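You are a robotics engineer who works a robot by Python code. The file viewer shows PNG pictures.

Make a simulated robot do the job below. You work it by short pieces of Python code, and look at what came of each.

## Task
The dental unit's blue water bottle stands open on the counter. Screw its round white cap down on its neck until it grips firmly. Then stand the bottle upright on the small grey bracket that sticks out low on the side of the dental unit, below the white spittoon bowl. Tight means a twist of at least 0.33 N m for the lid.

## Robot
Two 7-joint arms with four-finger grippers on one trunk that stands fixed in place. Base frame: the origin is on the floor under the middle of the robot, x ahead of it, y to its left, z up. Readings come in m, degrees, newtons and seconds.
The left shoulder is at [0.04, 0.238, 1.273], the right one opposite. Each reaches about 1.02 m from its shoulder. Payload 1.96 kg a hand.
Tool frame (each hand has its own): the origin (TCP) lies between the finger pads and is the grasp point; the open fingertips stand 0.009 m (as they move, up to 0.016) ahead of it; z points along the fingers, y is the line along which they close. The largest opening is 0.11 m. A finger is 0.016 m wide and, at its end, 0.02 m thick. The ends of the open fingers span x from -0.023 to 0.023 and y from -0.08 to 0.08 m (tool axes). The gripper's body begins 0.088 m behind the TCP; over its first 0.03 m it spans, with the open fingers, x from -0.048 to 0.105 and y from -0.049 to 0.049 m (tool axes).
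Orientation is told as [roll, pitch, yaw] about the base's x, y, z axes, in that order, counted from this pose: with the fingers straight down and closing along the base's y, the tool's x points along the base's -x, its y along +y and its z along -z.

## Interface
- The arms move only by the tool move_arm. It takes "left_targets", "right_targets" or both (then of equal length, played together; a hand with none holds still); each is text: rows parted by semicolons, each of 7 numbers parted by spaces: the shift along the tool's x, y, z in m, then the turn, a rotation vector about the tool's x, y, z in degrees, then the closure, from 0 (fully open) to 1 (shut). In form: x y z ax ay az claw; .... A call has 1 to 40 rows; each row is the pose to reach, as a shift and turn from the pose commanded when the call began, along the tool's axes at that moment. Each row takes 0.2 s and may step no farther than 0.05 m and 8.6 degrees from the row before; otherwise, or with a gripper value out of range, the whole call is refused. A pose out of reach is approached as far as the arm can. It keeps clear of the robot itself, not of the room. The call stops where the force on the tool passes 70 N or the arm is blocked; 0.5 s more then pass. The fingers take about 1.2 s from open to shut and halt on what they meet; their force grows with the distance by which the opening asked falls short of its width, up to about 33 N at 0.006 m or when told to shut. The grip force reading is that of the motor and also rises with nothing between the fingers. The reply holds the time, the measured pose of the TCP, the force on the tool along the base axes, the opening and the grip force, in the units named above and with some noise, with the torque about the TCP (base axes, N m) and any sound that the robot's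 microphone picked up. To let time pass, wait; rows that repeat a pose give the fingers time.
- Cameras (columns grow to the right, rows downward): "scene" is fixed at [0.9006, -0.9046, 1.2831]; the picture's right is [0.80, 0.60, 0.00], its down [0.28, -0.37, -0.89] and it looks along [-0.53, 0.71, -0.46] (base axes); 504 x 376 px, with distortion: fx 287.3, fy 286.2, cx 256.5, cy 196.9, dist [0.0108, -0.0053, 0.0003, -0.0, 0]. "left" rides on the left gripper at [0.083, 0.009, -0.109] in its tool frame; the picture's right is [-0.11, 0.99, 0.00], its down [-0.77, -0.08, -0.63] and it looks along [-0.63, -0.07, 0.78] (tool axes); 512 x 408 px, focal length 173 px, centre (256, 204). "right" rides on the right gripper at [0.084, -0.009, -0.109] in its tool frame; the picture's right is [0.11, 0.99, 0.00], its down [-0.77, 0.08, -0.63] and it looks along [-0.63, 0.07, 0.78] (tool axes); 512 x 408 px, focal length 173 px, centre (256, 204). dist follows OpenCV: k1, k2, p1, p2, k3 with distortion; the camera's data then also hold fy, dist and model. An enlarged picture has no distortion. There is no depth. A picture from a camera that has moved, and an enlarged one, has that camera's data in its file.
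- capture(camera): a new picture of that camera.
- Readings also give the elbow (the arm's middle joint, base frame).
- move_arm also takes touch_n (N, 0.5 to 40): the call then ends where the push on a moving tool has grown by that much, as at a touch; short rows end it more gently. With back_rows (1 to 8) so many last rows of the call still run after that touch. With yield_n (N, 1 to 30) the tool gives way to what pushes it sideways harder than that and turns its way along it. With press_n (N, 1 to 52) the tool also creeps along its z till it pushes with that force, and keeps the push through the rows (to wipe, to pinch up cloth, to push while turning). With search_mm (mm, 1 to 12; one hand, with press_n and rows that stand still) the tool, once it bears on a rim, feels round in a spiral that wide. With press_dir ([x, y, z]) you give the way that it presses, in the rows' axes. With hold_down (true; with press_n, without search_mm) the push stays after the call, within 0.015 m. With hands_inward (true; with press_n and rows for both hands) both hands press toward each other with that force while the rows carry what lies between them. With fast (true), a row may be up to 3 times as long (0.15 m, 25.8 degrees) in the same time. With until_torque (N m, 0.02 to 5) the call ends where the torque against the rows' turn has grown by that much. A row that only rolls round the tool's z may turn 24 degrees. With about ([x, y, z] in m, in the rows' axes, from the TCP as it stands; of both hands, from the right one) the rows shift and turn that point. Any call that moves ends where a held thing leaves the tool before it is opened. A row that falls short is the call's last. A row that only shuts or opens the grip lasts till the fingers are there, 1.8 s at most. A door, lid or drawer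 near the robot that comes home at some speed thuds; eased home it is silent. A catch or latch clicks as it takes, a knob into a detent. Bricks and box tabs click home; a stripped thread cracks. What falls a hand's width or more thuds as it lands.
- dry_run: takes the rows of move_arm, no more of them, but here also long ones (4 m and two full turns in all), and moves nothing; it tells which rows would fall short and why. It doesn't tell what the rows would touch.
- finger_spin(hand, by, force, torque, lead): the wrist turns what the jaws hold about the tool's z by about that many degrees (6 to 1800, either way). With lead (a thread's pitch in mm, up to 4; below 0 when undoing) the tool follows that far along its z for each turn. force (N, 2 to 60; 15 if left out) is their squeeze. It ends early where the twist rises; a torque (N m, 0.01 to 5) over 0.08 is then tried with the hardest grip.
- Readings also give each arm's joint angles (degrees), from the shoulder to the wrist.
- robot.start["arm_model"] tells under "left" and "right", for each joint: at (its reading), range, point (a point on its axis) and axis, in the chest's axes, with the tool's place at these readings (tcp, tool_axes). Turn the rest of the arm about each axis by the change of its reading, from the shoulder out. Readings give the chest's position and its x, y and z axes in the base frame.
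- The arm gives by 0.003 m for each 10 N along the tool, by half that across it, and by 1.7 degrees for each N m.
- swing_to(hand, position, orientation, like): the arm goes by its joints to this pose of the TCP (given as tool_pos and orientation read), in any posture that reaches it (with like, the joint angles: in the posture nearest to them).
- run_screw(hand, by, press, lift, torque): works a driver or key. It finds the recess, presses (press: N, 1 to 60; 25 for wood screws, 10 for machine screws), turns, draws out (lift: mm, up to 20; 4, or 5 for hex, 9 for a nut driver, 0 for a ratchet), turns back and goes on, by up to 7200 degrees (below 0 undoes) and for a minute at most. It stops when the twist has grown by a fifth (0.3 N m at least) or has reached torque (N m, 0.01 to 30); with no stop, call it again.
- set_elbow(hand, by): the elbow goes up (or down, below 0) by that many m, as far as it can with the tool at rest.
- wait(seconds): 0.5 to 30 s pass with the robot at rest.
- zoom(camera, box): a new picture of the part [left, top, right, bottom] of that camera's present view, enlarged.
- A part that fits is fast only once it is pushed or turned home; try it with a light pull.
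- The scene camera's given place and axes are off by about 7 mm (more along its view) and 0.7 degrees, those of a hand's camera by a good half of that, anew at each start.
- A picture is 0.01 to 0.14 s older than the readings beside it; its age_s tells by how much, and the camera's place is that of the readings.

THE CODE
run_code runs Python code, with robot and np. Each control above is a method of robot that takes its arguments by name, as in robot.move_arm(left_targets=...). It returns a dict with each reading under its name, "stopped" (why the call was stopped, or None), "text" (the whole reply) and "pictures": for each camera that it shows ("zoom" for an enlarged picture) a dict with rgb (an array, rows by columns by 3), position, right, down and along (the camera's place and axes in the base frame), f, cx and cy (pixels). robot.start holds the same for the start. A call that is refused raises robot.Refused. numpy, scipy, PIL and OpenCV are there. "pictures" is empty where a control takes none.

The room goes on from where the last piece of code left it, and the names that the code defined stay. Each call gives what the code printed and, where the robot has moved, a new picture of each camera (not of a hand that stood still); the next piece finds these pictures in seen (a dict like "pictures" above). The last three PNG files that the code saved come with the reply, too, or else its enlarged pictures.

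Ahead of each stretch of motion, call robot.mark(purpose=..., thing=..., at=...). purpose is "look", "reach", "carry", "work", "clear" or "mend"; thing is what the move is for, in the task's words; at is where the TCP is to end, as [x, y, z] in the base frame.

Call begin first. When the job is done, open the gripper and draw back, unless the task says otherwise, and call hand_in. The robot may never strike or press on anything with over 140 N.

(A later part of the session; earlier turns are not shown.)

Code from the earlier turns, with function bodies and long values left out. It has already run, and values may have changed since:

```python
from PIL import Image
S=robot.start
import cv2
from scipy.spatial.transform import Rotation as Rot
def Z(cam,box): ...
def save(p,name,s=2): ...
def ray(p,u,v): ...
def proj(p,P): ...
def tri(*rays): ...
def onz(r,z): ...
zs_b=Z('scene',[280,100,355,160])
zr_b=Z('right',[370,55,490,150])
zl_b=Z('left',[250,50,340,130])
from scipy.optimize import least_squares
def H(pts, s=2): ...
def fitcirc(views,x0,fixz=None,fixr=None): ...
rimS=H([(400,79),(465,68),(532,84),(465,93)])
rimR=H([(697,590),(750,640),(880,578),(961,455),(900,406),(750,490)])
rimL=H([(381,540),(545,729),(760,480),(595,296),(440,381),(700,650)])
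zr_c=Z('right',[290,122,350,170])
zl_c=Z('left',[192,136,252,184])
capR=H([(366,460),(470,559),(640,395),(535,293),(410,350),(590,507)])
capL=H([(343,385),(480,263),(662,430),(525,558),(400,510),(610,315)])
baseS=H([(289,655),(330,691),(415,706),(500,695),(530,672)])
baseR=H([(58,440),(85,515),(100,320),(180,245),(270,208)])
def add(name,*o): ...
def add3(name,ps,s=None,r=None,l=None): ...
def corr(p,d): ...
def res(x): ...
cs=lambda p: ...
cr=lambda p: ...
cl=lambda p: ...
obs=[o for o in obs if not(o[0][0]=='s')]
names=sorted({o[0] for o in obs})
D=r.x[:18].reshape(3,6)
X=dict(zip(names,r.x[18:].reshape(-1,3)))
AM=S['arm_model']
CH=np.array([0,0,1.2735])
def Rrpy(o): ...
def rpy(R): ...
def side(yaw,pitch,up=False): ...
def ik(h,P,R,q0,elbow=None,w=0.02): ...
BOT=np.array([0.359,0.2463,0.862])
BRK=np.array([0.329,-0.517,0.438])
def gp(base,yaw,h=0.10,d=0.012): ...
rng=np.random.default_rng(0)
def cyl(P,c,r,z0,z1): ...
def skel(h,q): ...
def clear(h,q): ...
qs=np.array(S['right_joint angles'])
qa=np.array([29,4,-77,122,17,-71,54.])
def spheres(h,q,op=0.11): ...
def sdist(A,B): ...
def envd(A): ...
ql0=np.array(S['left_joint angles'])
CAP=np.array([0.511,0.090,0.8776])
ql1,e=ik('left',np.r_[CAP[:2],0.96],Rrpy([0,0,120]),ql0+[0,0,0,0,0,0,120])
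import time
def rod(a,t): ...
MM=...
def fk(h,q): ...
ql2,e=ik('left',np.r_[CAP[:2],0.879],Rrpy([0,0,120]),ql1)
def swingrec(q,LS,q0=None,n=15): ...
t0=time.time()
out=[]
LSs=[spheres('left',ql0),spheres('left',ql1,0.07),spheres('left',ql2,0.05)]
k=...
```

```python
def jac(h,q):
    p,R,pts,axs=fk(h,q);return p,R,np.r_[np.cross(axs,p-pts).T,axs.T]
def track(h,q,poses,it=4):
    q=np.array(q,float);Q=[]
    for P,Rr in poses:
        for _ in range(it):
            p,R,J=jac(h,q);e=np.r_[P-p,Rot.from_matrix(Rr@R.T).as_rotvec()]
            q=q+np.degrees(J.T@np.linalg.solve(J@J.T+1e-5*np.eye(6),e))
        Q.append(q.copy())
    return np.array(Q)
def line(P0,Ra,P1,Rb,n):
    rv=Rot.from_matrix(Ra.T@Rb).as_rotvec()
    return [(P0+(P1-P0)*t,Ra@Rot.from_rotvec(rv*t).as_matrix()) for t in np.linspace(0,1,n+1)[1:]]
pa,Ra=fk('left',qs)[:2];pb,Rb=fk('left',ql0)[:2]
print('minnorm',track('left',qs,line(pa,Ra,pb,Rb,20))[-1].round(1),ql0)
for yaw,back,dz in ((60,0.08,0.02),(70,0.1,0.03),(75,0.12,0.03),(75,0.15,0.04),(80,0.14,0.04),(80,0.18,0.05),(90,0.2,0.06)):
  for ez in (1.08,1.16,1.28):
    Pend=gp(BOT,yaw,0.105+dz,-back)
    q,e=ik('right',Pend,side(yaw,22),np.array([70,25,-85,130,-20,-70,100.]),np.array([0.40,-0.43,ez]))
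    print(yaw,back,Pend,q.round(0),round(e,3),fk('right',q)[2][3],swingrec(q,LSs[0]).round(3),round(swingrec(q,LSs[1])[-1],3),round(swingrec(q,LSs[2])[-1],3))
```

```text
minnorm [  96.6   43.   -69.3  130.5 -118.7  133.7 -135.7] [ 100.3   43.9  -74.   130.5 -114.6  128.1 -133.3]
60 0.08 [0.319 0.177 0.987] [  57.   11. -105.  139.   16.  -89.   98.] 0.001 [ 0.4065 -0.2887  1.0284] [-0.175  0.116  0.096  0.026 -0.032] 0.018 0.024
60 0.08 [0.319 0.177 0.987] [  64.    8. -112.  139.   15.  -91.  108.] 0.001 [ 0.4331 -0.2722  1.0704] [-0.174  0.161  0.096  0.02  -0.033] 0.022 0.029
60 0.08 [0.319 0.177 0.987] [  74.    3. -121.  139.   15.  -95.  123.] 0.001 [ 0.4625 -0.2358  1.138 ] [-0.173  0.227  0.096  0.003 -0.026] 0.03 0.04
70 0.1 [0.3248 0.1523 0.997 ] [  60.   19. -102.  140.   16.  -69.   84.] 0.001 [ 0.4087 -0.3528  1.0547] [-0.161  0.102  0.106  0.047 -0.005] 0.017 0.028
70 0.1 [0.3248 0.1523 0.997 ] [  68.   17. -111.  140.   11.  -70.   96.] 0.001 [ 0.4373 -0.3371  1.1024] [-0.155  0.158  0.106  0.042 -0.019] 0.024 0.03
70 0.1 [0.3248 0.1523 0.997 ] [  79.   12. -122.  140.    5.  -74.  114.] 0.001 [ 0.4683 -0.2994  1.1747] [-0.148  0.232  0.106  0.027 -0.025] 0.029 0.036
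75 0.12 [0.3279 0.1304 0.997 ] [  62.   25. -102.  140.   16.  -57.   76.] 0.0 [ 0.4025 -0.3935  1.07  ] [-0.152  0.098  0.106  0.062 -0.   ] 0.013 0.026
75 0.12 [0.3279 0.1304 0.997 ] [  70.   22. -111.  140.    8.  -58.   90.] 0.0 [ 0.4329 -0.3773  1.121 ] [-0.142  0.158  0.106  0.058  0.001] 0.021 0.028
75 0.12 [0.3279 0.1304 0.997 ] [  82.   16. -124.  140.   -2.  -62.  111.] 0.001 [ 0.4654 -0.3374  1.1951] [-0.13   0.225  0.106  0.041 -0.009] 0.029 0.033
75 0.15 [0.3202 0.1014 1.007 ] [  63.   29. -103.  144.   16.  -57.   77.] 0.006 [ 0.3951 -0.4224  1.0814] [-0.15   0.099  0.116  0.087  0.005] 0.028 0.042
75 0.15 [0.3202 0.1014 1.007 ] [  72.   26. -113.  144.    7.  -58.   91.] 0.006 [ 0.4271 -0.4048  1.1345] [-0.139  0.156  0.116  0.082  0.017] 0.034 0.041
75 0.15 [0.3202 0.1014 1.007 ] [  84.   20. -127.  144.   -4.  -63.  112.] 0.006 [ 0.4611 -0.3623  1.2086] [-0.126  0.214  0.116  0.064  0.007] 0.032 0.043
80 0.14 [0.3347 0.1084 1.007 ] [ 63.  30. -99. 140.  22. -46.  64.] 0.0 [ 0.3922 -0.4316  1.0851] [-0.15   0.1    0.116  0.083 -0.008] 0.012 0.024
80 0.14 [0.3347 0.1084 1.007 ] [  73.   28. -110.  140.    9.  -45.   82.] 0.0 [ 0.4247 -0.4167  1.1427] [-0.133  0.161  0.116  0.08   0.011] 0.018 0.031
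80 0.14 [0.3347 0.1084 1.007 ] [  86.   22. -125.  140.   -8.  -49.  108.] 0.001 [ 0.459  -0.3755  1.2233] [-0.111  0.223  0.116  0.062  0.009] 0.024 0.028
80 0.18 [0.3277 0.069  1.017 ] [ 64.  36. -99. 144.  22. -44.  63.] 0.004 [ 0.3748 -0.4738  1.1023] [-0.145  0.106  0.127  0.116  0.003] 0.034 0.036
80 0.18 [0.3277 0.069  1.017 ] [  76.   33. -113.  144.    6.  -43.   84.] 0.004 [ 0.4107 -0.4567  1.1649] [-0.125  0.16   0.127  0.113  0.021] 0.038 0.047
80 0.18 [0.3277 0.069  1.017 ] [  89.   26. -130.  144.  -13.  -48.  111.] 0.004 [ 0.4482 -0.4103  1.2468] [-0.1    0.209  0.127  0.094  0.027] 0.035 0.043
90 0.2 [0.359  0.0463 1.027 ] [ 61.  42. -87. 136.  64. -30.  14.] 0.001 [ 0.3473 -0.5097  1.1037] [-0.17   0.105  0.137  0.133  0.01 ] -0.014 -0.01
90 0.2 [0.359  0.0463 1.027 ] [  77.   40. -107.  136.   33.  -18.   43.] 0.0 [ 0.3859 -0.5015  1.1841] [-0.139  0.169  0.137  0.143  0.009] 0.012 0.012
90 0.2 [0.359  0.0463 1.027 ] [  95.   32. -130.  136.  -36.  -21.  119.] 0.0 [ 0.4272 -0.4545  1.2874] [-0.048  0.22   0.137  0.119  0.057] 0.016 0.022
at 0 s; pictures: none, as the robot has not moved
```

```python
from scipy.interpolate import CubicSpline,PchipInterpolator
PIT=22;GH=0.105;GY=70
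def carry_path(W,n):
    W=np.array(W,float);s=np.r_[0,np.cumsum(np.hypot(np.linalg.norm(np.diff(W[:,:3],axis=0),axis=1),np.diff(W[:,3])*0.004))]
    c=PchipInterpolator(s/s[-1],W)(np.linspace(0,1,n+1)[1:])
    return [(x[:3],side(x[3],PIT)) for x in c]
G=gp(BOT,GY,GH,0.004);E=gp(BRK,-100,GH,0.004)
W=[[*G,GY],[*(G+[0.005,-0.01,0.04]),GY-3],[0.50,0.10,1.0,20],[0.55,-0.12,0.98,-20],[0.53,-0.27,0.82,-45],[0.46,-0.35,0.64,-72],[0.37,-0.41,0.60,-95],[*(E+[0,0,0.05]),-100],[*E,-100]]
for el in ([0.42,-0.3,1.1],[0.36,-0.29,0.98],[0.27,-0.27,0.89],[0.17,-0.22,0.85],[0.1,-0.18,0.84]):
    q,e=ik('right',G,side(GY,PIT),qa,np.array(el));Q=track('right',q,carry_path(W,40))
    print('start',q.round(0),fk('right',q)[2][3],envd(spheres('right',q)))
    for qq in Q[3::4]: print('   ',qq.round(0),fk('right',qq)[2][3].round(3),fk('right',qq)[2][5].round(3),envd(spheres('right',qq,0.088))[:2])
```

```text
start [  65.    7. -106.  123.   12.  -62.   91.] [ 0.4376 -0.2585  1.0775] [0.174 0.04  0.002]
    [ 63.   9. -99. 130.  21. -86.  99.] [ 0.43  -0.277  1.066] [0.279 0.032 1.091] [0.155 0.081]
    [  53.   11.  -89.  128.   25. -112.  110.] [ 0.394 -0.293  1.012] [0.297 0.029 1.087] [0.099 0.077]
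    [  44.   14.  -78.  127.   27. -131.  117.] [ 0.347 -0.314  0.963] [0.315 0.008 1.081] [0.038 0.081]
    [  36.   19.  -67.  127.   26. -142.  123.] [ 0.301 -0.35   0.932] [ 0.345 -0.037  1.07 ] [-0.02   0.094]
    [  28.   24.  -61.  123.   22. -144.  131.] [ 0.251 -0.391  0.914] [ 0.364 -0.082  1.017] [-0.08   0.081]
    [  21.   27.  -60.  109.   16. -138.  143.] [ 0.203 -0.416  0.901] [ 0.38  -0.12   0.906] [-0.095  0.118]
    [  16.   23.  -57.   90.   12. -134.  157.] [ 0.17  -0.385  0.876] [ 0.391 -0.135  0.789] [-0.072  0.118]
    [  11.   17.  -47.   74.   11. -134.  169.] [ 0.144 -0.343  0.855] [ 0.396 -0.157  0.71 ] [-0.029  0.134]
    [   5.   17.  -32.   71.   15. -138.  177.] [ 0.102 -0.348  0.848] [ 0.381 -0.229  0.683] [-0.012  0.202]
    [   8.   22.  -38.   56.   15. -121.  178.] [ 0.121 -0.384  0.862] [ 0.365 -0.313  0.628] [-0.054  0.28 ]
start [ 47.   9. -89. 123.  22. -63.  64.] [ 0.366  -0.2756  0.9748] [0.08  0.04  0.002]
    [ 44.   9. -82. 130.  23. -85.  75.] [ 0.35  -0.278  0.958] [0.279 0.032 1.091] [0.066 0.081]
    [  36.    9.  -72.  128.   17. -104.   85.] [ 0.307 -0.273  0.921] [0.297 0.029 1.087] [0.046 0.077]
    [  29.    9.  -63.  127.   11. -118.   92.] [ 0.267 -0.278  0.895] [0.315 0.008 1.081] [0.031 0.081]
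    [  24.   12.  -53.  127.    7. -126.   98.] [ 0.235 -0.303  0.88 ] [ 0.345 -0.037  1.07 ] [0.001 0.094]
    [  18.   17.  -47.  123.    2. -126.  106.] [ 0.192 -0.341  0.869] [ 0.364 -0.082  1.017] [-0.038  0.081]
    [  11.   20.  -44.  109.   -6. -120.  120.] [ 0.143 -0.367  0.861] [ 0.38  -0.12   0.906] [-0.05   0.118]
    [   7.   15.  -39.   90.  -12. -117.  136.] [ 0.116 -0.335  0.847] [ 0.391 -0.135  0.789] [-0.009  0.118]
    [   5.    9.  -29.   74.  -14. -119.  151.] [ 0.105 -0.291  0.838] [ 0.396 -0.157  0.71 ] [0.037 0.134]
    [   1.    8.  -15.   71.  -11. -123.  159.] [ 0.077 -0.291  0.834] [ 0.381 -0.229  0.683] [0.049 0.202]
    [   3.   14.  -16.   56.  -10. -111.  163.] [ 0.096 -0.334  0.844] [ 0.365 -0.313  0.628] [-0.006  0.28 ]
start [ 30.   6. -72. 123.  32. -67.  39.] [ 0.2719 -0.2555  0.8956] [0.052 0.04  0.002]
    [ 26.   4. -65. 130.  26. -85.  51.] [ 0.249 -0.241  0.882] [0.279 0.032 1.091] [0.062 0.081]
    [ 20.   1. -57. 128.  10. -96.  60.] [ 0.209 -0.219  0.864] [0.297 0.029 1.087] [0.082 0.077]
    [  16.    0.  -49.  127.   -1. -103.   68.] [ 0.181 -0.213  0.853] [0.315 0.008 1.081] [0.089 0.081]
    [  13.    2.  -40.  127.   -8. -108.   74.] [ 0.164 -0.229  0.848] [ 0.345 -0.037  1.07 ] [0.077 0.094]
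    [   8.    5.  -33.  123.  -16. -107.   83.] [ 0.13  -0.262  0.84 ] [ 0.364 -0.082  1.017] [0.054 0.081]
    [   2.    8.  -28.  109.  -25. -101.   99.] [ 0.087 -0.287  0.835] [ 0.38  -0.12   0.906] [0.049 0.118]
    [  0.   5. -22.  90. -33. -99. 119.] [ 0.073 -0.261  0.832] [ 0.391 -0.135  0.789] [0.078 0.118]
    [   1.   -1.  -12.   74.  -37. -102.  136.] [ 0.08  -0.224  0.832] [ 0.396 -0.157  0.711] [0.106 0.134]
    [  -1.   -2.    1.   71.  -35. -107.  145.] [ 0.069 -0.226  0.831] [ 0.381 -0.229  0.683] [0.099 0.202]
    [  2.   5.   3.  56. -34. -98. 150.] [ 0.09  -0.278  0.834] [ 0.365 -0.313  0.628] [0.034 0.28 ]
start [ 16.  -0. -58. 123.  39. -74.  20.] [ 0.1774 -0.2072  0.8527] [0.094 0.04  0.002]
    [ 13.  -4. -53. 130.  29. -86.  30.] [ 0.155 -0.18   0.849] [0.279 0.032 1.091] [0.119 0.081]
    [  8.  -9. -45. 128.   6. -87.  38.] [ 0.123 -0.147  0.847] [0.297 0.029 1.087] [0.149 0.077]
    [  5. -11. -38. 127.  -9. -89.  46.] [ 0.106 -0.135  0.847] [0.315 0.008 1.081] [0.16  0.081]
    [  5. -11. -28. 127. -19. -91.  53.] [ 0.105 -0.141  0.845] [ 0.345 -0.037  1.07 ] [0.157 0.094]
    [  2.  -8. -21. 123. -28. -88.  63.] [ 0.082 -0.167  0.838] [ 0.364 -0.082  1.017] [0.145 0.081]
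    [ -3.  -5. -13. 109. -39. -80.  82.] [ 0.051 -0.191  0.832] [ 0.38  -0.12   0.906] [0.14  0.118]
    [ -3.  -8.  -6.  90. -52. -80. 105.] [ 0.052 -0.177  0.834] [ 0.391 -0.135  0.789] [0.148 0.118]
    [  0. -11.   5.  74. -58. -86. 126.] [ 0.076 -0.156  0.839] [ 0.396 -0.157  0.711] [0.126 0.134]
    [  1. -11.  17.  71. -55. -92. 135.] [ 0.079 -0.165  0.838] [ 0.381 -0.229  0.683] [0.1   0.202]
    [  4.  -3.  21.  56. -54. -86. 142.] [ 0.101 -0.229  0.834] [ 0.365 -0.313  0.628] [0.063 0.28 ]
start [  7.  -7. -50. 123.  43. -79.   8.] [ 0.1154 -0.1615  0.843 ] [0.141 0.04  0.002]
    [  4. -11. -45. 130.  31. -87.  17.] [ 0.096 -0.129  0.847] [0.279 0.032 1.091] [0.166 0.081]
    [  1. -16. -39. 128.   5. -82.  24.] [ 0.073 -0.094  0.855] [0.297 0.029 1.087] [0.194 0.077]
    [ -1. -19. -31. 127. -13. -80.  31.] [ 0.063 -0.076  0.861] [0.315 0.008 1.081] [0.208 0.081]
    [  0. -20. -21. 127. -24. -79.  39.] [ 0.072 -0.075  0.862] [ 0.345 -0.037  1.07 ] [0.206 0.094]
    [ -2. -18. -12. 123. -34. -74.  50.] [ 0.061 -0.095  0.854] [ 0.364 -0.082  1.017] [0.196 0.081]
    [ -4. -16.  -3. 109. -48. -66.  70.] [ 0.041 -0.117  0.847] [ 0.38  -0.12   0.906] [0.188 0.118]
    [ -3. -17.   5.  90. -65. -66.  98.] [ 0.052 -0.115  0.847] [ 0.391 -0.135  0.789] [0.153 0.118]
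    [  2. -18.  16.  74. -72. -75. 122.] [ 0.084 -0.112  0.85 ] [ 0.396 -0.157  0.711] [0.126 0.134]
    [  3. -16.  28.  71. -68. -82. 131.] [ 0.095 -0.128  0.847] [ 0.381 -0.229  0.683] [0.1   0.202]
    [  6.  -7.  32.  56. -68. -78. 138.] [ 0.115 -0.2    0.838] [ 0.365 -0.313  0.628] [0.077 0.28 ]
at 0 s; pictures: none, as the robot has not moved
```

```python
last=S
def pose(h,r=None):
    r=r or last;return np.array(r[h+'_tool_pos']),Rrpy(r[h+'_orientation'])
def rows(base,poses,claw):
    P0,Ra=base;claw=np.broadcast_to(claw,len(poses))
    return '; '.join(' '.join('%.5f'%v for v in (*(Ra.T@(P-P0)),*np.degrees(Rot.from_matrix(Ra.T@R).as_rotvec()),c)) for (P,R),c in zip(poses,claw))
def prof(n,a=0.2):
    t=(np.arange(n)+0.5)/n;v=np.minimum(1,np.minimum(t,1-t)/a);return np.cumsum(v)/v.sum()
def do(r):
    global last;last=r;print(r['text']);return r
p0,Ra=pose('left');P1=np.r_[CAP[:2],0.935]
s=prof(19)
poses=[]
for t in s:
    txy=1-(1-t)**1.7
    poses.append((np.r_[p0[:2]+(P1-p0)[:2]*txy,p0[2]+(P1-p0)[2]*t],Rrpy([0,0,2.4+117.6*t])))
Q=track('left',ql0,poses+[(np.r_[CAP[:2],0.878],Rrpy([0,0,120]))])
for q in Q[[4,9,14,18,19]]:print(q.round(0),fk('left',q)[2][3],envd(spheres('left',q)),sdist(spheres('left',q),spheres('right',qs)))
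txt=rows(fk('left',np.array(AM['left']['at']))[:2],poses,0.3*s)
print(robot.dry_run(left_targets=txt)['text'])
if min(envd(spheres('left',q))[2] for q in Q)>0.035:
    robot.mark(purpose='reach',thing='round white cap',at=P1.tolist())
    do(robot.move_arm(left_targets=txt))
```

```text
[  93.   39.  -75.  127. -124.  127. -109.] [0.4037 0.4915 1.2981] [0.525 0.269 0.065] 0.1419993249287864
[  80.   33.  -76.  120. -138.  128.  -74.] [0.4258 0.4502 1.2169] [0.477 0.181 0.063] 0.10764142120257066
[  68.   28.  -73.  113. -152.  129.  -42.] [0.4192 0.4201 1.1317] [0.455 0.094 0.073] 0.11752108803466312
[  63.   27.  -71.  111. -158.  130.  -29.] [0.4075 0.4123 1.0956] [0.444 0.057 0.045] 0.13688380823652554
[  57.   27.  -72.  108. -161.  125.  -29.] [0.3896 0.4099 1.0607] [0.444 0.    0.022] 0.17651763921739114
every row is in reach
at 0 s; pictures: scene
```

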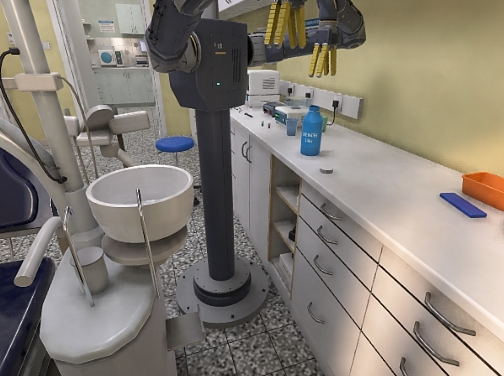

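```python
YL=190
ql1,e=ik('left',P1,Rrpy([0,0,YL]),np.array([82,29,-95,112,-130,100,60.]),np.array([0.44,0.42,1.23]))
print(ql1.round(0),e,fk('left',ql1)[2][3])
ok=True
for t in np.linspace(0,1,9):
    q=ql0+(ql1-ql0)*t;A=spheres('left',q);d=envd(A);sd=sdist(A,spheres('right',qs));print(fk('left',q)[0],fk('left',q)[1][:,2].round(2),fk('left',q)[2][3],d,round(sd,3));ok&=d.min()>0.04 and sd>0.05
ql2=track('left',ql1,[(np.r_[CAP[:2],0.878],Rrpy([0,0,YL]))])[-1];print(ql2.round(0),envd(spheres('left',ql2)))
for yaw,back,dz in ((68,0.11,0.03),(72,0.12,0.025),(75,0.14,0.03),(75,0.14,0.015)):
  for ez in (1.08,1.14):
    Pend=gp(BOT,yaw,0.105+dz,-back)
    q,e=ik('right',Pend,side(yaw,22),np.array([70,25,-85,130,-20,-70,100.]),np.array([0.40,-0.43,ez]))
    print(yaw,back,Pend,q.round(0),round(e,3),fk('right',q)[2][3],swingrec(q,spheres('left',ql1)).round(3))
if ok:
    robot.mark(purpose='reach',thing='round white cap',at=P1.tolist())
    do(robot.swing_to(hand='left',position=P1.tolist(),orientation=[0,0,YL-360],like=ql1.tolist()))
```

```text
[  85.   29. -100.  111. -128.   95.   65.] 2.559379064270988e-06 [0.4419 0.4214 1.2299]
[0.4045 0.189  1.2004] [-0. -0. -1.] [0.3738 0.5223 1.3434] [0.555 0.322 0.114] 0.171
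[0.4253 0.1728 1.1744] [-0.01 -0.01 -1.  ] [0.3858 0.5104 1.3315] [0.545 0.296 0.088] 0.159
[0.4444 0.1575 1.1458] [-0.02 -0.02 -1.  ] [0.3969 0.4982 1.3189] [0.547 0.267 0.066] 0.113
[0.4614 0.1432 1.1147] [-0.02 -0.02 -1.  ] [0.407  0.4858 1.3054] [0.522 0.235 0.057] 0.093
[0.4762 0.1301 1.0815] [-0.02 -0.02 -1.  ] [0.4161 0.4733 1.2914] [0.504 0.202 0.082] 0.108
[0.4886 0.1183 1.0466] [-0.02 -0.02 -1.  ] [0.4242 0.4605 1.2767] [0.472 0.167 0.108] 0.116
[0.4986 0.1076 1.0103] [-0.01 -0.01 -1.  ] [0.4312 0.4476 1.2615] [0.455 0.131 0.124] 0.115
[0.5061 0.0982 0.9729] [-0.01 -0.01 -1.  ] [0.4371 0.4346 1.2459] [0.446 0.094 0.109] 0.122
[0.511 0.09  0.935] [-0.  0. -1.] [0.4419 0.4214 1.2299] [0.447 0.057 0.098] 0.137
[  80.   28. -102.  108. -132.   91.   66.] [0.447 0.    0.074]
68 0.11 [0.3178 0.1443 0.997 ] [  60.   19. -104.  142.   15.  -74.   88.] 0.001 [ 0.4076 -0.351   1.052 ] [-0.163  0.1    0.106  0.052  0.025]
68 0.11 [0.3178 0.1443 0.997 ] [  66.   17. -110.  142.   12.  -75.   96.] 0.001 [ 0.4295 -0.3392  1.0863] [-0.159  0.142  0.106  0.048  0.031]
72 0.12 [0.3219 0.1322 0.992 ] [  61.   23. -104.  141.   13.  -64.   82.] 0.0 [ 0.4041 -0.3805  1.0634] [-0.154  0.097  0.101  0.059  0.019]
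72 0.12 [0.3219 0.1322 0.992 ] [  67.   21. -111.  141.    9.  -65.   92.] 0.0 [ 0.4268 -0.3683  1.0992] [-0.148  0.14   0.101  0.055  0.024]
75 0.14 [0.3228 0.1111 0.997 ] [  62.   27. -104.  142.   14.  -56.   77.] 0.0 [ 0.3976 -0.4128  1.0772] [-0.148  0.098  0.106  0.077  0.022]
75 0.14 [0.3228 0.1111 0.997 ] [  69.   25. -111.  142.    8.  -57.   88.] 0.0 [ 0.4217 -0.4003  1.1155] [-0.14   0.141  0.106  0.073  0.027]
75 0.14 [0.3228 0.1111 0.982 ] [  62.   27. -106.  141.   10.  -55.   79.] 0.0 [ 0.3973 -0.4129  1.0766] [-0.142  0.097  0.091  0.074  0.02 ]
75 0.14 [0.3228 0.1111 0.982 ] [  69.   25. -114.  141.    4.  -56.   90.] 0.0 [ 0.4212 -0.399   1.1129] [-0.135  0.137  0.091  0.068  0.024]
time: 5.0
left_tool_pos: [0.5093, 0.0905, 0.9348]
left_orientation: [0.1, 0.1, -170.0]
left_contact_force: [-0.1, -0.6, 0.4]
left_torque: [0.0, -0.02, 0.02]
left_opening: 0.1098
left_finger_force: 0.0
left_joint angles: [84.5, 28.7, -100.2, 111.2, -128.2, 95.5, 65.0]
left_elbow: [0.4407, 0.419, 1.2294]
right_tool_pos: [0.4291, -0.1237, 1.2936]
right_orientation: [0.1, 0.2, 2.3]
right_contact_force: [0.2, 0.2, 0.0]
right_torque: [-0.02, 0.0, -0.03]
right_opening: 0.1098
right_finger_force: 0.0
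right_joint angles: [107.3, 32.0, -70.0, 116.8, -115.0, 138.1, -143.0]
right_elbow: [0.4102, -0.4467, 1.4]
chest position: [0.0005, -0.0006, 1.2738]
chest axes: [[1.0, 0.0, 0.0], [0.0, 1.0, 0.0], [0.0, 0.0, 1.0]]
at 5 s; pictures: scene, left
```

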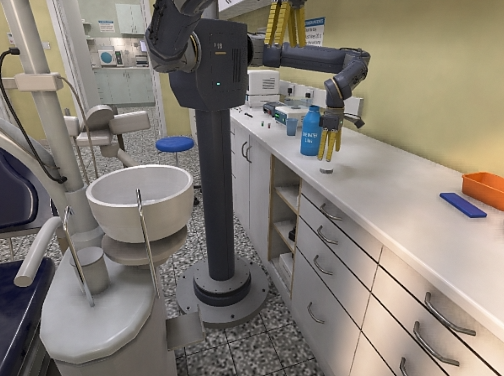

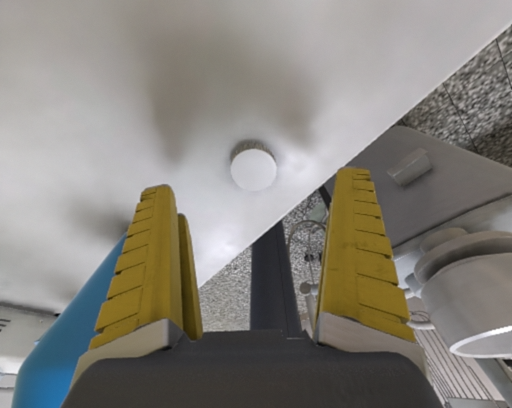

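```python
L1=last;pl1=seen['left']
zl2=Z('left',[120,100,392,260]);zl2c=Z('left',[210,130,296,200]);zs2=Z('scene',[285,120,369,183]);zl2k=Z('left',[350,120,512,330])
save(zl2c,'a.png');save(zs2,'b.png');save(zl2k,'c.png')
```

```text
at 5 s; pictures: a.png, b.png, c.png
```

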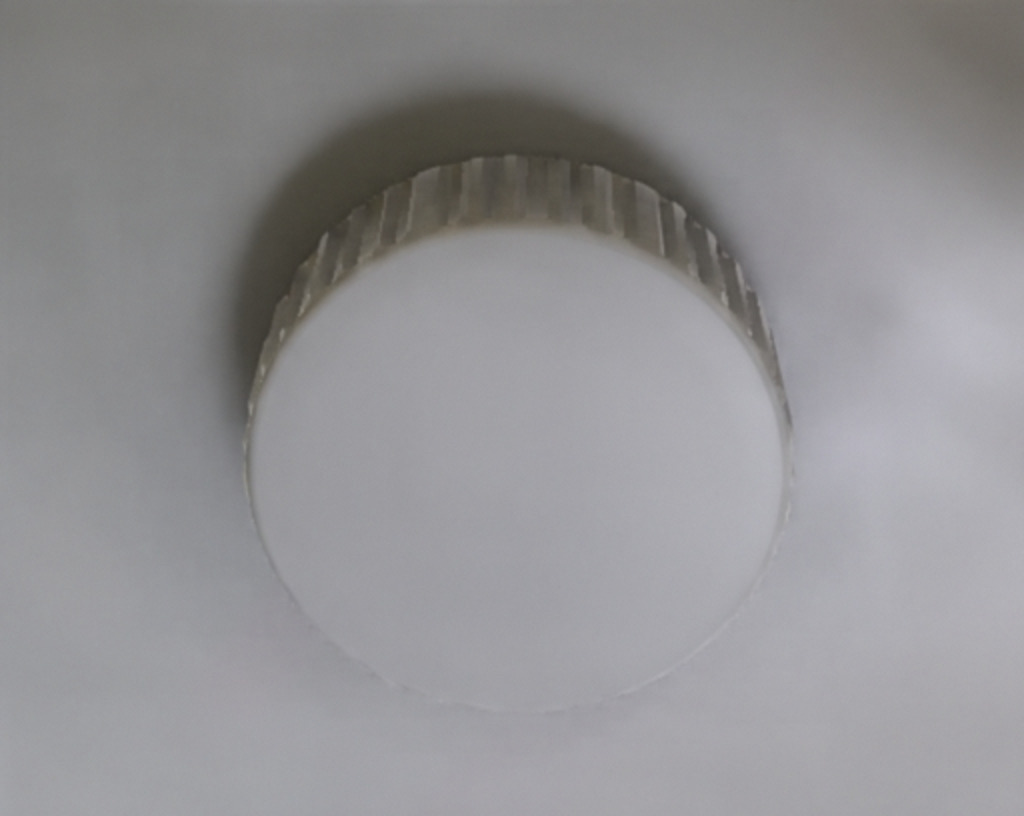

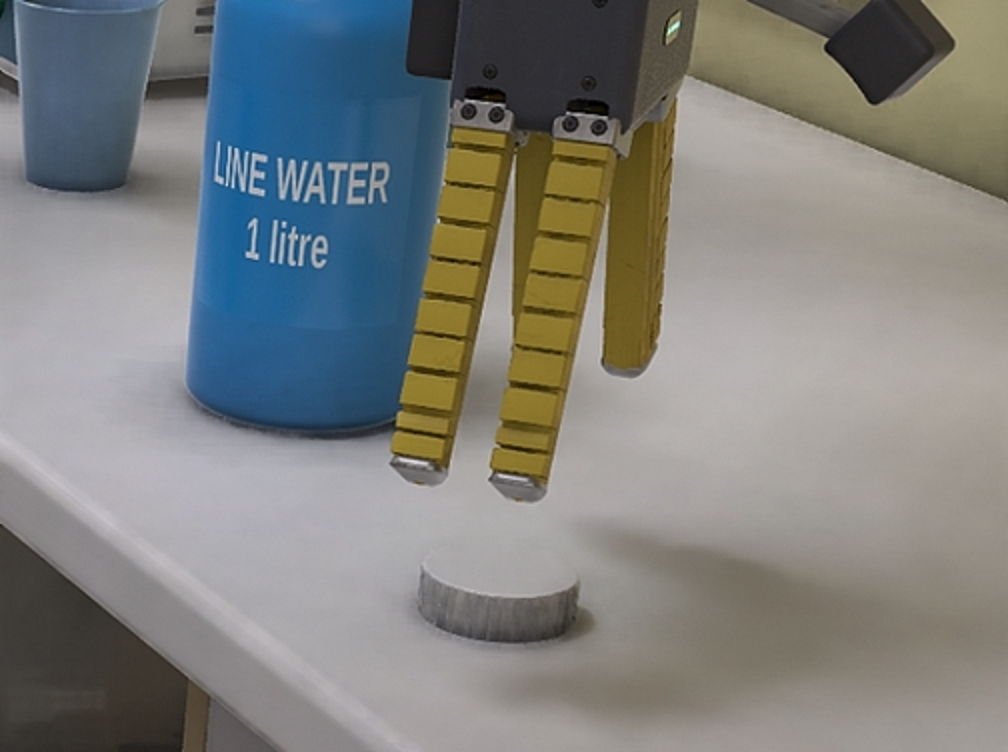

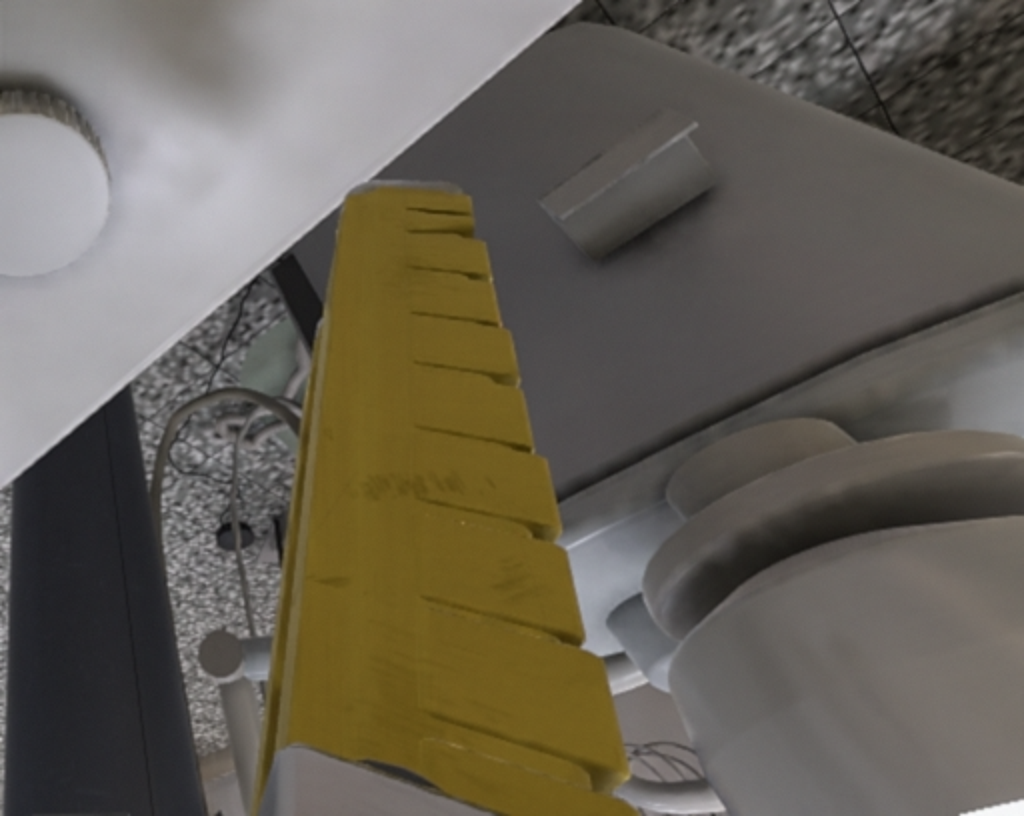

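```python
def corr(p,d):
    C=np.c_[p['right'],p['down'],p['along']];C2=C@Rot.from_rotvec(d[3:]).as_matrix()
    q=dict(p);q['position']=p['position']+C@d[:3];q['right'],q['down'],q['along']=C2.T;return q
capL2=H([(248,465),(520,223),(789,470),(525,712),(320,305),(720,305),(300,605),(720,630),(400,686)])
c2,_=fitcirc([(zl2c,capL2)],[0.511,0.09,0.8776,0.0245],fixz=0.8776);print(c2,_)
uv=proj(zl2c,[c2[0],c2[1],0.8776])[0]
add('cap',(2,zl2c,uv*2))
for k,uv in {'innerFar':(598,261),'innerNear':(718,181),'lipFarTop':(558,219),'lipNearTop':(697,124)}.items(): add('K'+k,(2,zl2k,uv))
def BA():
    global names,D,X
    names=sorted({o[0] for o in obs})
    X0=np.array([tri(*[ray(o[2],*o[3]) for o in obs if o[0]==n])[0] for n in names])
    r=least_squares(res,np.r_[np.zeros(18),X0.ravel()])
    D=r.x[:18].reshape(3,6);X=dict(zip(names,r.x[18:].reshape(-1,3)))
    print(r.cost,D[:,:3],np.degrees(D[:,3:]))
    for n in names:
        if n[0] not in 'TB':print(n,X[n])
BA()
print('rim',fitcirc([(cs(zs_b),rimS),(cr(zr_b),rimR),(cl(zl_b),rimL)],[0.35,0.24,1.08,0.022]))
print('cap',fitcirc([(cr(zr_c),capR),(cl(zl_c),capL),(cl(zl2c),capL2)],[0.51,0.09,0.877,0.025]))
print('base',fitcirc([(cs(zs_b),baseS),(cr(zr_b),baseR)],[0.36,0.245,0.86,0.043]))
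botm=H([(515,155),(410,178),(640,183),(325,235),(712,232)])
for z in (0.858,0.860,0.862,0.864):print(z,fitcirc([(cl(zl2c),botm)],[0.511,0.09,z,0.025],fixz=z,fixr=0.025))
for uv in [(700,515),(800,470),(900,436)]: print('dish low',[np.round(np.hypot(*(onz(ray(cl(zl2k),uv[0]/2,uv[1]/2),z)[:2]-[0.206,-0.518])),3) for z in (0.70,0.72,0.74,0.76)])
for uv in [(680,465),(740,430),(820,420)]: print('neck low',[onz(ray(cl(zl2k),uv[0]/2,uv[1]/2),z)[:2] for z in (0.66,0.68,0.70)])
```

```text
[0.5061 0.0919 0.8776 0.0247] [ 0.1  0.1 -0.1  0.1 -0.2  0.1 -0.2 -0.1  0.1]
18.708109919009438 [[ 0.0061  0.0017 -0.002 ]
 [ 0.0025 -0.0034 -0.003 ]
 [ 0.0018 -0.0017  0.0007]] [[ 0.1396  0.2511 -0.5246]
 [ 0.1884  0.1392  0.1628]
 [ 0.4616 -0.2232  0.0307]]
KinnerFar [ 0.2479 -0.532   0.4391]
KinnerNear [ 0.3436 -0.597   0.4382]
KlipFarTop [ 0.3096 -0.4359  0.4701]
KlipNearTop [ 0.4086 -0.5017  0.472 ]
cap [0.509  0.0909 0.8764]
rim [0.3572 0.2472 1.0682]
rim (array([0.3576, 0.2472, 1.0681, 0.0221]), array([ 0.6,  0.1, -0.4,  0.6, -0.4,  0.3, -0.2,  0.1,  0.1, -0.1,  0. ,
        0.2, -0.2, -0.2, -0.1,  0.4]))
cap (array([0.5095, 0.0909, 0.8771, 0.0245]), array([-0. ,  0. , -0.3,  0.2,  0.3, -0.2,  0. , -0.3,  0.4,  0.2,  0. ,
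        0. ,  0.1, -0.1, -0.2,  0.1, -0.3, -0.1, -0.1, -0.2,  0.1]))
base (array([0.3578, 0.2474, 0.8626, 0.0435]), array([ 0.2,  0.5,  0.6, -0.7, -0.7, -0.7,  1.2, -0.1, -0.8,  0.4]))
0.858 (array([0.508 , 0.0909, 0.858 , 0.025 ]), array([-0.1, -0.1, -0.1,  0.2,  0.2]))
0.86 (array([0.5087, 0.0909, 0.86  , 0.025 ]), array([-0.1, -0.1, -0.1,  0.1,  0.1]))
0.862 (array([0.5093, 0.0909, 0.862 , 0.025 ]), array([-0. , -0.1, -0.1,  0.1,  0.1]))
0.864 (array([0.51  , 0.0909, 0.864 , 0.025 ]), array([ 0., -0., -0.,  0.,  0.]))
dish low [np.float64(0.049), np.float64(0.061), np.float64(0.092), np.float64(0.131)]
dish low [np.float64(0.023), np.float64(0.044), np.float64(0.084), np.float64(0.126)]
dish low [np.float64(0.083), np.float64(0.081), np.float64(0.099), np.float64(0.131)]
neck low [array([ 0.1784, -0.4978]), array([ 0.2003, -0.4668]), array([ 0.2223, -0.4357])]
neck low [array([ 0.2239, -0.5178]), array([ 0.2435, -0.4857]), array([ 0.263 , -0.4537])]
neck low [array([ 0.2395, -0.5742]), array([ 0.2583, -0.5391]), array([ 0.277 , -0.5041])]
at 5 s; pictures: none, as the robot has not moved
```

```python
BOT=np.array([0.3577,0.2473,0.8625]);CAP=np.array([0.5093,0.0909,0.877])
PIT=22;GH=0.105;GY=62
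Pend=gp(BOT,68,GH+0.025,-0.11)
q1,e=ik('right',Pend,side(70,PIT),np.array([66,17,-110,142,12,-75,96.]),np.array([0.40,-0.43,1.15]))
rec=swingrec(q1,spheres('left',np.array(last['left_joint angles'])),n=31)
print(Pend,q1.round(0),e,fk('right',q1)[2][3],rec)
G=gp(BOT,GY,GH,0.006)
for q in track('right',q1,line(Pend,side(70,PIT),G,side(GY,PIT),4)): print(q.round(0),fk('right',q)[2][3],envd(spheres('right',q)),sdist(spheres('right',q),spheres('left',ql2,0.06)))
if rec[0]>-0.18 and rec[1:].min()>0.02:
    robot.mark(purpose='reach',thing='blue water bottle',at=Pend.tolist())
    do(robot.swing_to(hand='right',position=Pend.tolist(),orientation=rpy(side(70,PIT)).tolist(),like=q1.tolist()))
```

```text
[0.3165 0.1453 0.9925] [  67.   18. -111.  141.   10.  -71.   96.] 0.0006552204303186496 [ 0.4323 -0.3422  1.0941] [-0.1537  0.148   0.102   0.045   0.0274]
[  66.   14. -110.  137.   12.  -73.   97.] [ 0.4344 -0.3141  1.0847] [0.152 0.095 0.041] 0.06477863510913104
[  65.   10. -109.  133.   13.  -75.   98.] [ 0.4346 -0.287   1.0765] [0.158 0.072 0.021] 0.07018532306305936
[  64.    7. -107.  129.   14.  -76.   98.] [ 0.4333 -0.2606  1.0692] [0.166 0.053 0.009] 0.07803839084352446
[  63.    4. -106.  124.   14.  -76.   99.] [ 0.4305 -0.2346  1.0628] [0.175 0.041 0.001] 0.08898038268063542
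time: 11.1
left_tool_pos: [0.5094, 0.0906, 0.9351]
left_orientation: [0.2, 0.2, -170.1]
left_contact_force: [-0.1, -0.3, 0.2]
left_torque: [0.0, 0.02, -0.02]
left_opening: 0.1098
left_finger_force: 0.0
left_joint angles: [84.5, 28.8, -100.2, 111.3, -128.3, 95.5, 65.0]
left_elbow: [0.4401, 0.4209, 1.2273]
right_tool_pos: [0.3173, 0.1453, 0.9926]
right_orientation: [0.3, -67.9, 70.1]
right_contact_force: [-0.3, 0.2, 0.3]
right_torque: [-0.01, 0.02, -0.01]
right_opening: 0.1098
right_finger_force: 0.1
right_joint angles: [65.1, 18.3, -109.2, 140.9, 11.2, -70.0, 92.5]
right_elbow: [0.4259, -0.3492, 1.0848]
chest position: [0.0004, -0.0007, 1.2738]
chest axes: [[1.0, 0.0, 0.0], [0.0, 1.0, 0.0], [0.0, 0.0, 1.0]]
at 11 s; pictures: scene, right
```

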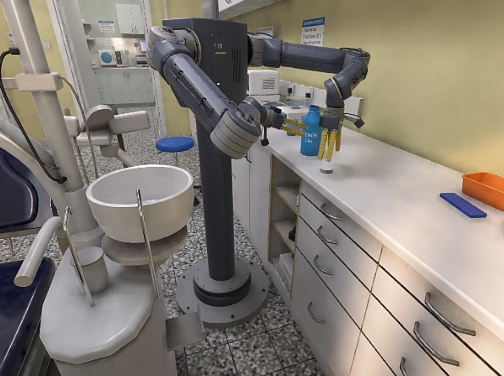

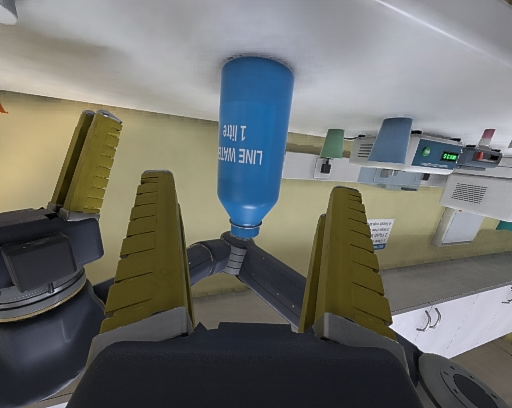

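```python
R1=last;pr1=seen['right']
def circ(c,r,z,n=120):
    a=np.linspace(0,2*np.pi,n);return np.c_[c[0]+r*np.cos(a),c[1]+r*np.sin(a),a*0+z]
def overlay(p,curves,name,s=2):
    im=cv2.resize(p['rgb'],None,fx=s,fy=s,interpolation=cv2.INTER_CUBIC)
    for C in curves:
        for u,v in proj(p,C)*s:
            if abs(u)<1e4 and abs(v)<1e4: cv2.circle(im,(int(u),int(v)),1,(255,0,0),-1)
    Image.fromarray(im).save(name)
zr2=Z('right',[120,40,392,256])
overlay(cr(zr2),[circ(BOT,0.044,z) for z in (0.865,0.93,1.005)]+[circ(BOT,0.022,1.068)],'a.png')
zs3=Z('scene',[235,85,355,175]);overlay(cs(zs3),[circ(BOT,0.044,z) for z in (0.865,0.93,1.005)]+[circ(BOT,0.022,1.068)],'b.png')
Pr,Rr=pose('right')
def ontool(p,uv,h,x):
    o,d=ray(p,*uv);P,R=pose(h);o=R.T@(o-P);d=R.T@d;return o+d*(x-o[0])/d[0]
for uv in [(172,176),(331,190)]:print(ontool(cr(pr1),uv,'right',0.02))
for uv in [(187,306),(315,316)]:print(ontool(cr(pr1),uv,'right',0.022))
```

```text
[ 0.02   -0.0614  0.0015]
[0.02   0.0585 0.0017]
[ 0.022  -0.0243 -0.0848]
[ 0.022   0.0208 -0.0864]
at 11 s; pictures: a.png, b.png
```

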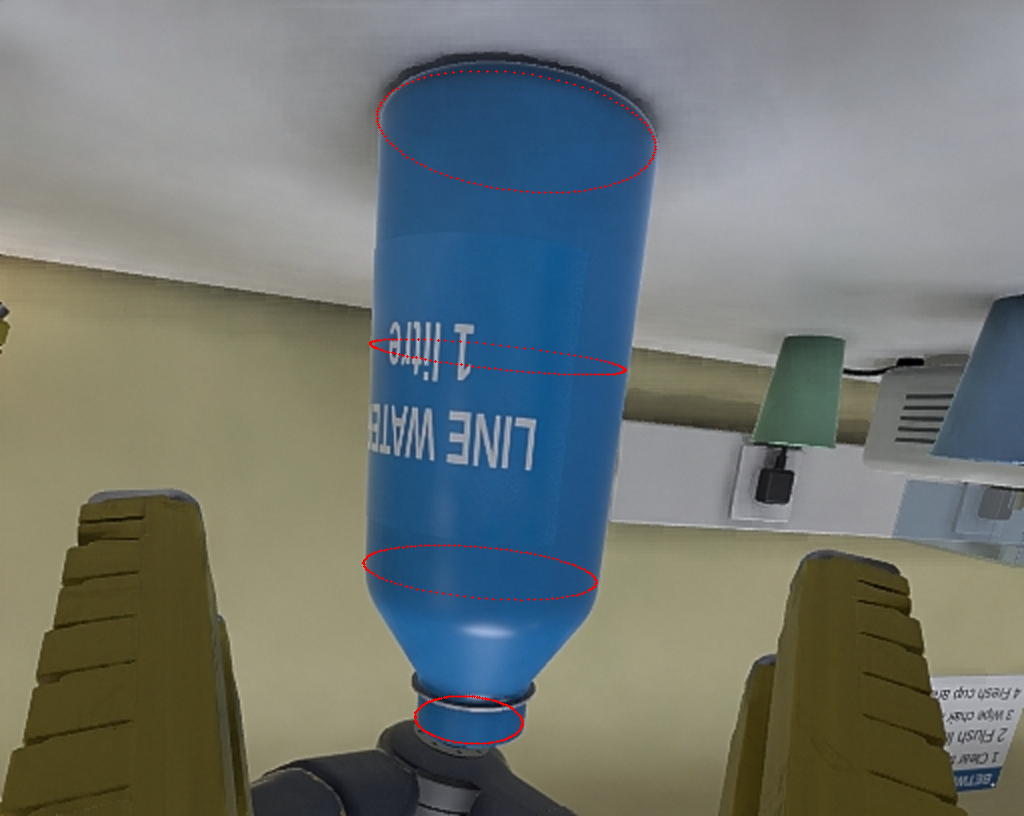

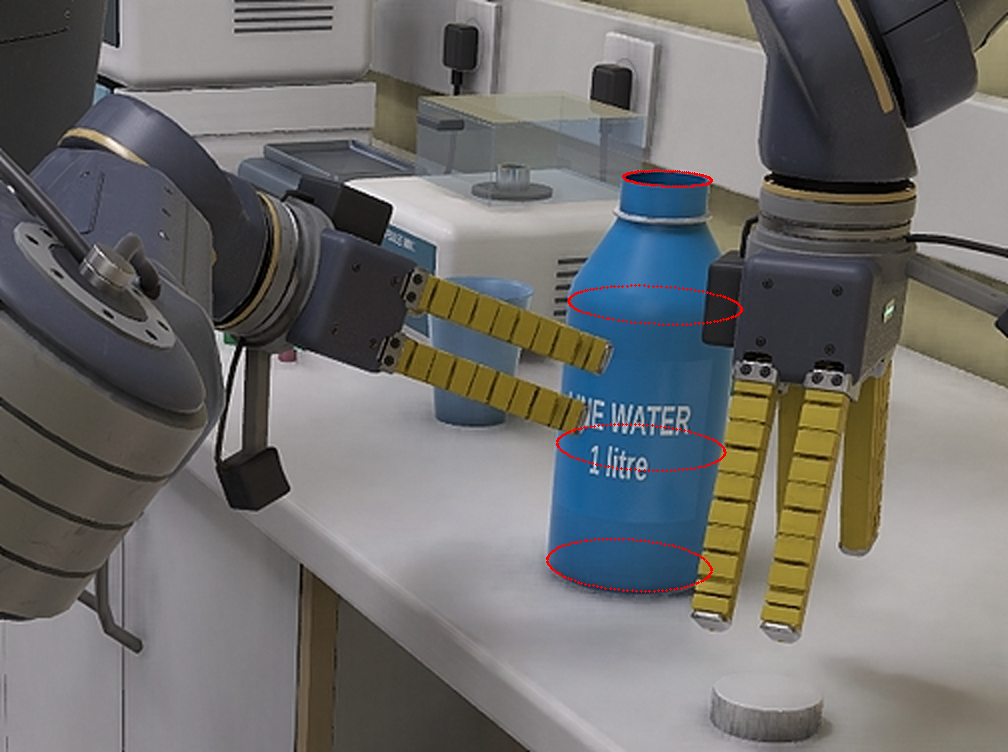

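```python
def swivel(h,q,n=60,step=2.0,down=True):
    q=np.array(q,float);P,R=fk(h,q)[:2];Q=[q.copy()];prev=None
    for i in range(n):
        J=jac(h,q)[2];v=np.linalg.svd(J)[2][-1]
        if prev is None:
            if (fk(h,q+v)[2][3][2]<fk(h,q)[2][3][2])!=down:v=-v
        elif v@prev<0:v=-v
        prev=v;q=track(h,q+v*step,[(P,R)])[0];Q.append(q.copy())
    return np.array(Q)
qr=np.array(last['right_joint angles'])
for PIT,GH,GY in ((8,0.118,62),(8,0.118,54),(8,0.118,70)):
    G=gp(BOT,GY,GH,-0.003);E=gp(BRK,-98,GH,-0.003)
    q=track('right',qr,line(Pr,Rr,G,side(GY,PIT),8))[-1]
    print(PIT,GY,'grasp',q.round(0),fk('right',q)[2][3],envd(spheres('right',q)))
    Qs=swivel('right',q,n=75)
    print('   min bowl',min(envd(spheres('right',x))[0] for x in Qs))
    for x in Qs[::15]:print('     ',x.round(0),fk('right',x)[2][3],envd(spheres('right',x)))
    x=min(Qs,key=lambda x:abs(fk('right',x)[2][3][1]+0.19) if fk('right',x)[2][3][2]<0.9 else 9)
    W=[[*G,GY],[*(G+[0.005,-0.01,0.04]),GY-3],[0.50,0.10,1.02,20],[0.56,-0.12,1.0,-20],[0.54,-0.27,0.83,-45],[0.46,-0.35,0.66,-72],[0.36,-0.41,0.61,-95],[*(E+[0,0,0.05]),-98],[*E,-98]]
    Q=track('right',x,carry_path(W,40))
    for qq in Q[3::6]: print('   c',qq.round(0),fk('right',qq)[2][3].round(3),fk('right',qq)[2][5].round(3),envd(spheres('right',qq,0.088))[:2])
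```

```text
8 62 grasp [  53.    8. -105.  123.   -9.  -68.   97.] [ 0.3906 -0.2698  1.0033] [0.107 0.022 0.006]
   min bowl 0.031
      [  53.    8. -105.  123.   -9.  -68.   97.] [ 0.3906 -0.2698  1.0033] [0.107 0.022 0.006]
      [ 40.  10. -91. 123.  -6. -59.  76.] [ 0.3237 -0.2829  0.9352] [0.046 0.022 0.006]
      [ 27.   9. -78. 123.   1. -53.  54.] [ 0.2483 -0.2747  0.8834] [0.031 0.022 0.006]
      [ 15.   5. -67. 123.  11. -51.  31.] [ 0.1706 -0.2483  0.8495] [0.057 0.022 0.006]
      [  4.  -1. -56. 123.  23. -52.   9.] [ 0.0929 -0.2048  0.8342] [0.116 0.022 0.006]
      [ -6.  -9. -46. 123.  35. -57. -11.] [ 0.0174 -0.1428  0.8407] [0.179 0.022 0.006]
   c [ -3.  -9. -46. 129.  15. -61.   8.] [ 0.04  -0.142  0.84 ] [0.25  0.031 1.052] [0.172 0.063]
   c [ -8. -22. -31. 126. -14. -52.  13.] [ 0.011 -0.058  0.869] [0.295 0.016 1.051] [0.229 0.065]
   c [ -7. -31. -12. 124. -38. -42.  22.] [ 0.029 -0.002  0.898] [ 0.344 -0.037  1.035] [0.255 0.086]
   c [ -4. -38.  15. 111. -79. -21.  54.] [0.049 0.028 0.919] [ 0.371 -0.097  0.917] [0.222 0.1  ]
   c [   1.  -27.   21.   82. -107.  -51.  118.] [ 0.075 -0.049  0.874] [ 0.39  -0.123  0.752] [0.154 0.109]
   c [   9.  -23.   40.   59. -102.  -81.  147.] [ 0.133 -0.082  0.869] [ 0.387 -0.163  0.649] [0.107 0.143]
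   c [ 13.  -9.  47.  42. -98. -82. 158.] [ 0.159 -0.19   0.849] [ 0.361 -0.291  0.588] [0.105 0.264]
8 54 grasp [  49.    5. -104.  124.   -7.  -80.   99.] [ 0.3717 -0.2475  0.9788] [0.103 0.022 0.006]
   min bowl 0.048
      [  49.    5. -104.  124.   -7.  -80.   99.] [ 0.3717 -0.2475  0.9788] [0.103 0.022 0.006]
      [ 36.   7. -90. 124.  -9. -70.  79.] [ 0.2973 -0.2597  0.9126] [0.053 0.022 0.006]
      [ 22.   6. -78. 124.  -6. -61.  57.] [ 0.2121 -0.2494  0.8646] [0.053 0.022 0.006]
      [  9.   1. -66. 124.   1. -55.  35.] [ 0.1257 -0.2194  0.8385] [0.095 0.022 0.006]
      [ -2.  -5. -55. 124.  11. -52.  12.] [ 0.0455 -0.174   0.8345] [0.151 0.022 0.006]
      [-12. -13. -46. 124.  22. -53. -11.] [-0.0251 -0.1157  0.852 ] [0.208 0.022 0.006]
   c [ -1.  -8. -52. 129.   1. -61.  22.] [ 0.055 -0.155  0.838] [0.236 0.046 1.052] [0.16  0.062]
   c [ -3. -14. -35. 126. -19. -59.  29.] [ 0.047 -0.112  0.848] [0.298 0.011 1.051] [0.189 0.066]
   c [ -3. -20. -19. 124. -41. -56.  40.] [ 0.049 -0.077  0.86 ] [ 0.346 -0.04   1.034] [0.21  0.088]
   c [ -6. -20.  -3. 110. -68. -48.  70.] [ 0.031 -0.088  0.856] [ 0.372 -0.099  0.91 ] [0.207 0.104]
   c [ -2. -19.   9.  81. -90. -64. 117.] [ 0.061 -0.101  0.852] [ 0.39  -0.123  0.747] [0.151 0.109]
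   c [  7. -19.  28.  59. -89. -88. 147.] [ 0.117 -0.107  0.857] [ 0.387 -0.164  0.649] [0.107 0.144]
   c [ 10.  -7.  36.  42. -85. -87. 157.] [ 0.146 -0.205  0.844] [ 0.361 -0.291  0.588] [0.095 0.264]
8 70 grasp [  57.   11. -105.  122.  -12.  -54.   95.] [ 0.4048 -0.2889  1.0259] [0.114 0.022 0.006]
   min bowl 0.018
      [  57.   11. -105.  122.  -12.  -54.   95.] [ 0.4048 -0.2889  1.0259] [0.114 0.022 0.006]
      [ 45.  12. -92. 122.  -4. -48.  73.] [ 0.349  -0.3018  0.9614] [0.049 0.022 0.006]
      [ 34.  12. -81. 122.   7. -45.  51.] [ 0.2876 -0.2971  0.91  ] [0.019 0.022 0.006]
      [ 23.   9. -69. 122.  20. -45.  29.] [ 0.2216 -0.2768  0.8705] [0.026 0.022 0.006]
      [ 12.   4. -58. 122.  34. -50.   8.] [ 0.1492 -0.2389  0.8434] [0.07  0.022 0.006]
      [  1.  -5. -47. 122.  46. -59. -11.] [ 0.0713 -0.178   0.835 ] [0.141 0.022 0.006]
   c [ -3. -10. -42. 129.  29. -63.  -0.] [ 0.045 -0.142  0.84 ] [0.267 0.016 1.052] [0.171 0.063]
   c [-11. -26. -28. 126.  -8. -49.   1.] [-0.007 -0.027  0.886] [0.292 0.02  1.051] [0.25  0.064]
   c [ -8. -38.  -8. 124. -32. -36.   8.] [0.021 0.037 0.926] [ 0.341 -0.033  1.036] [0.276 0.084]
   c [  2. -49.  30. 112. -62.  -5.  22.] [0.08  0.087 0.974] [ 0.37  -0.094  0.925] [0.225 0.096]
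   c [ 34. -46.  91.  83. -48.  39. -18.] [0.226 0.058 1.001] [ 0.389 -0.122  0.757] [0.157 0.06 ]
   c [ 37. -31. 109.  59. -33.  66. -39.] [ 0.272 -0.039  0.952] [ 0.387 -0.161  0.65 ] [0.107 0.096]
   c [ 32. -13. 111.  42. -31.  69. -40.] [ 0.26  -0.168  0.894] [ 0.361 -0.291  0.588] [0.122 0.212]
at 11 s; pictures: none, as the robot has not moved
```

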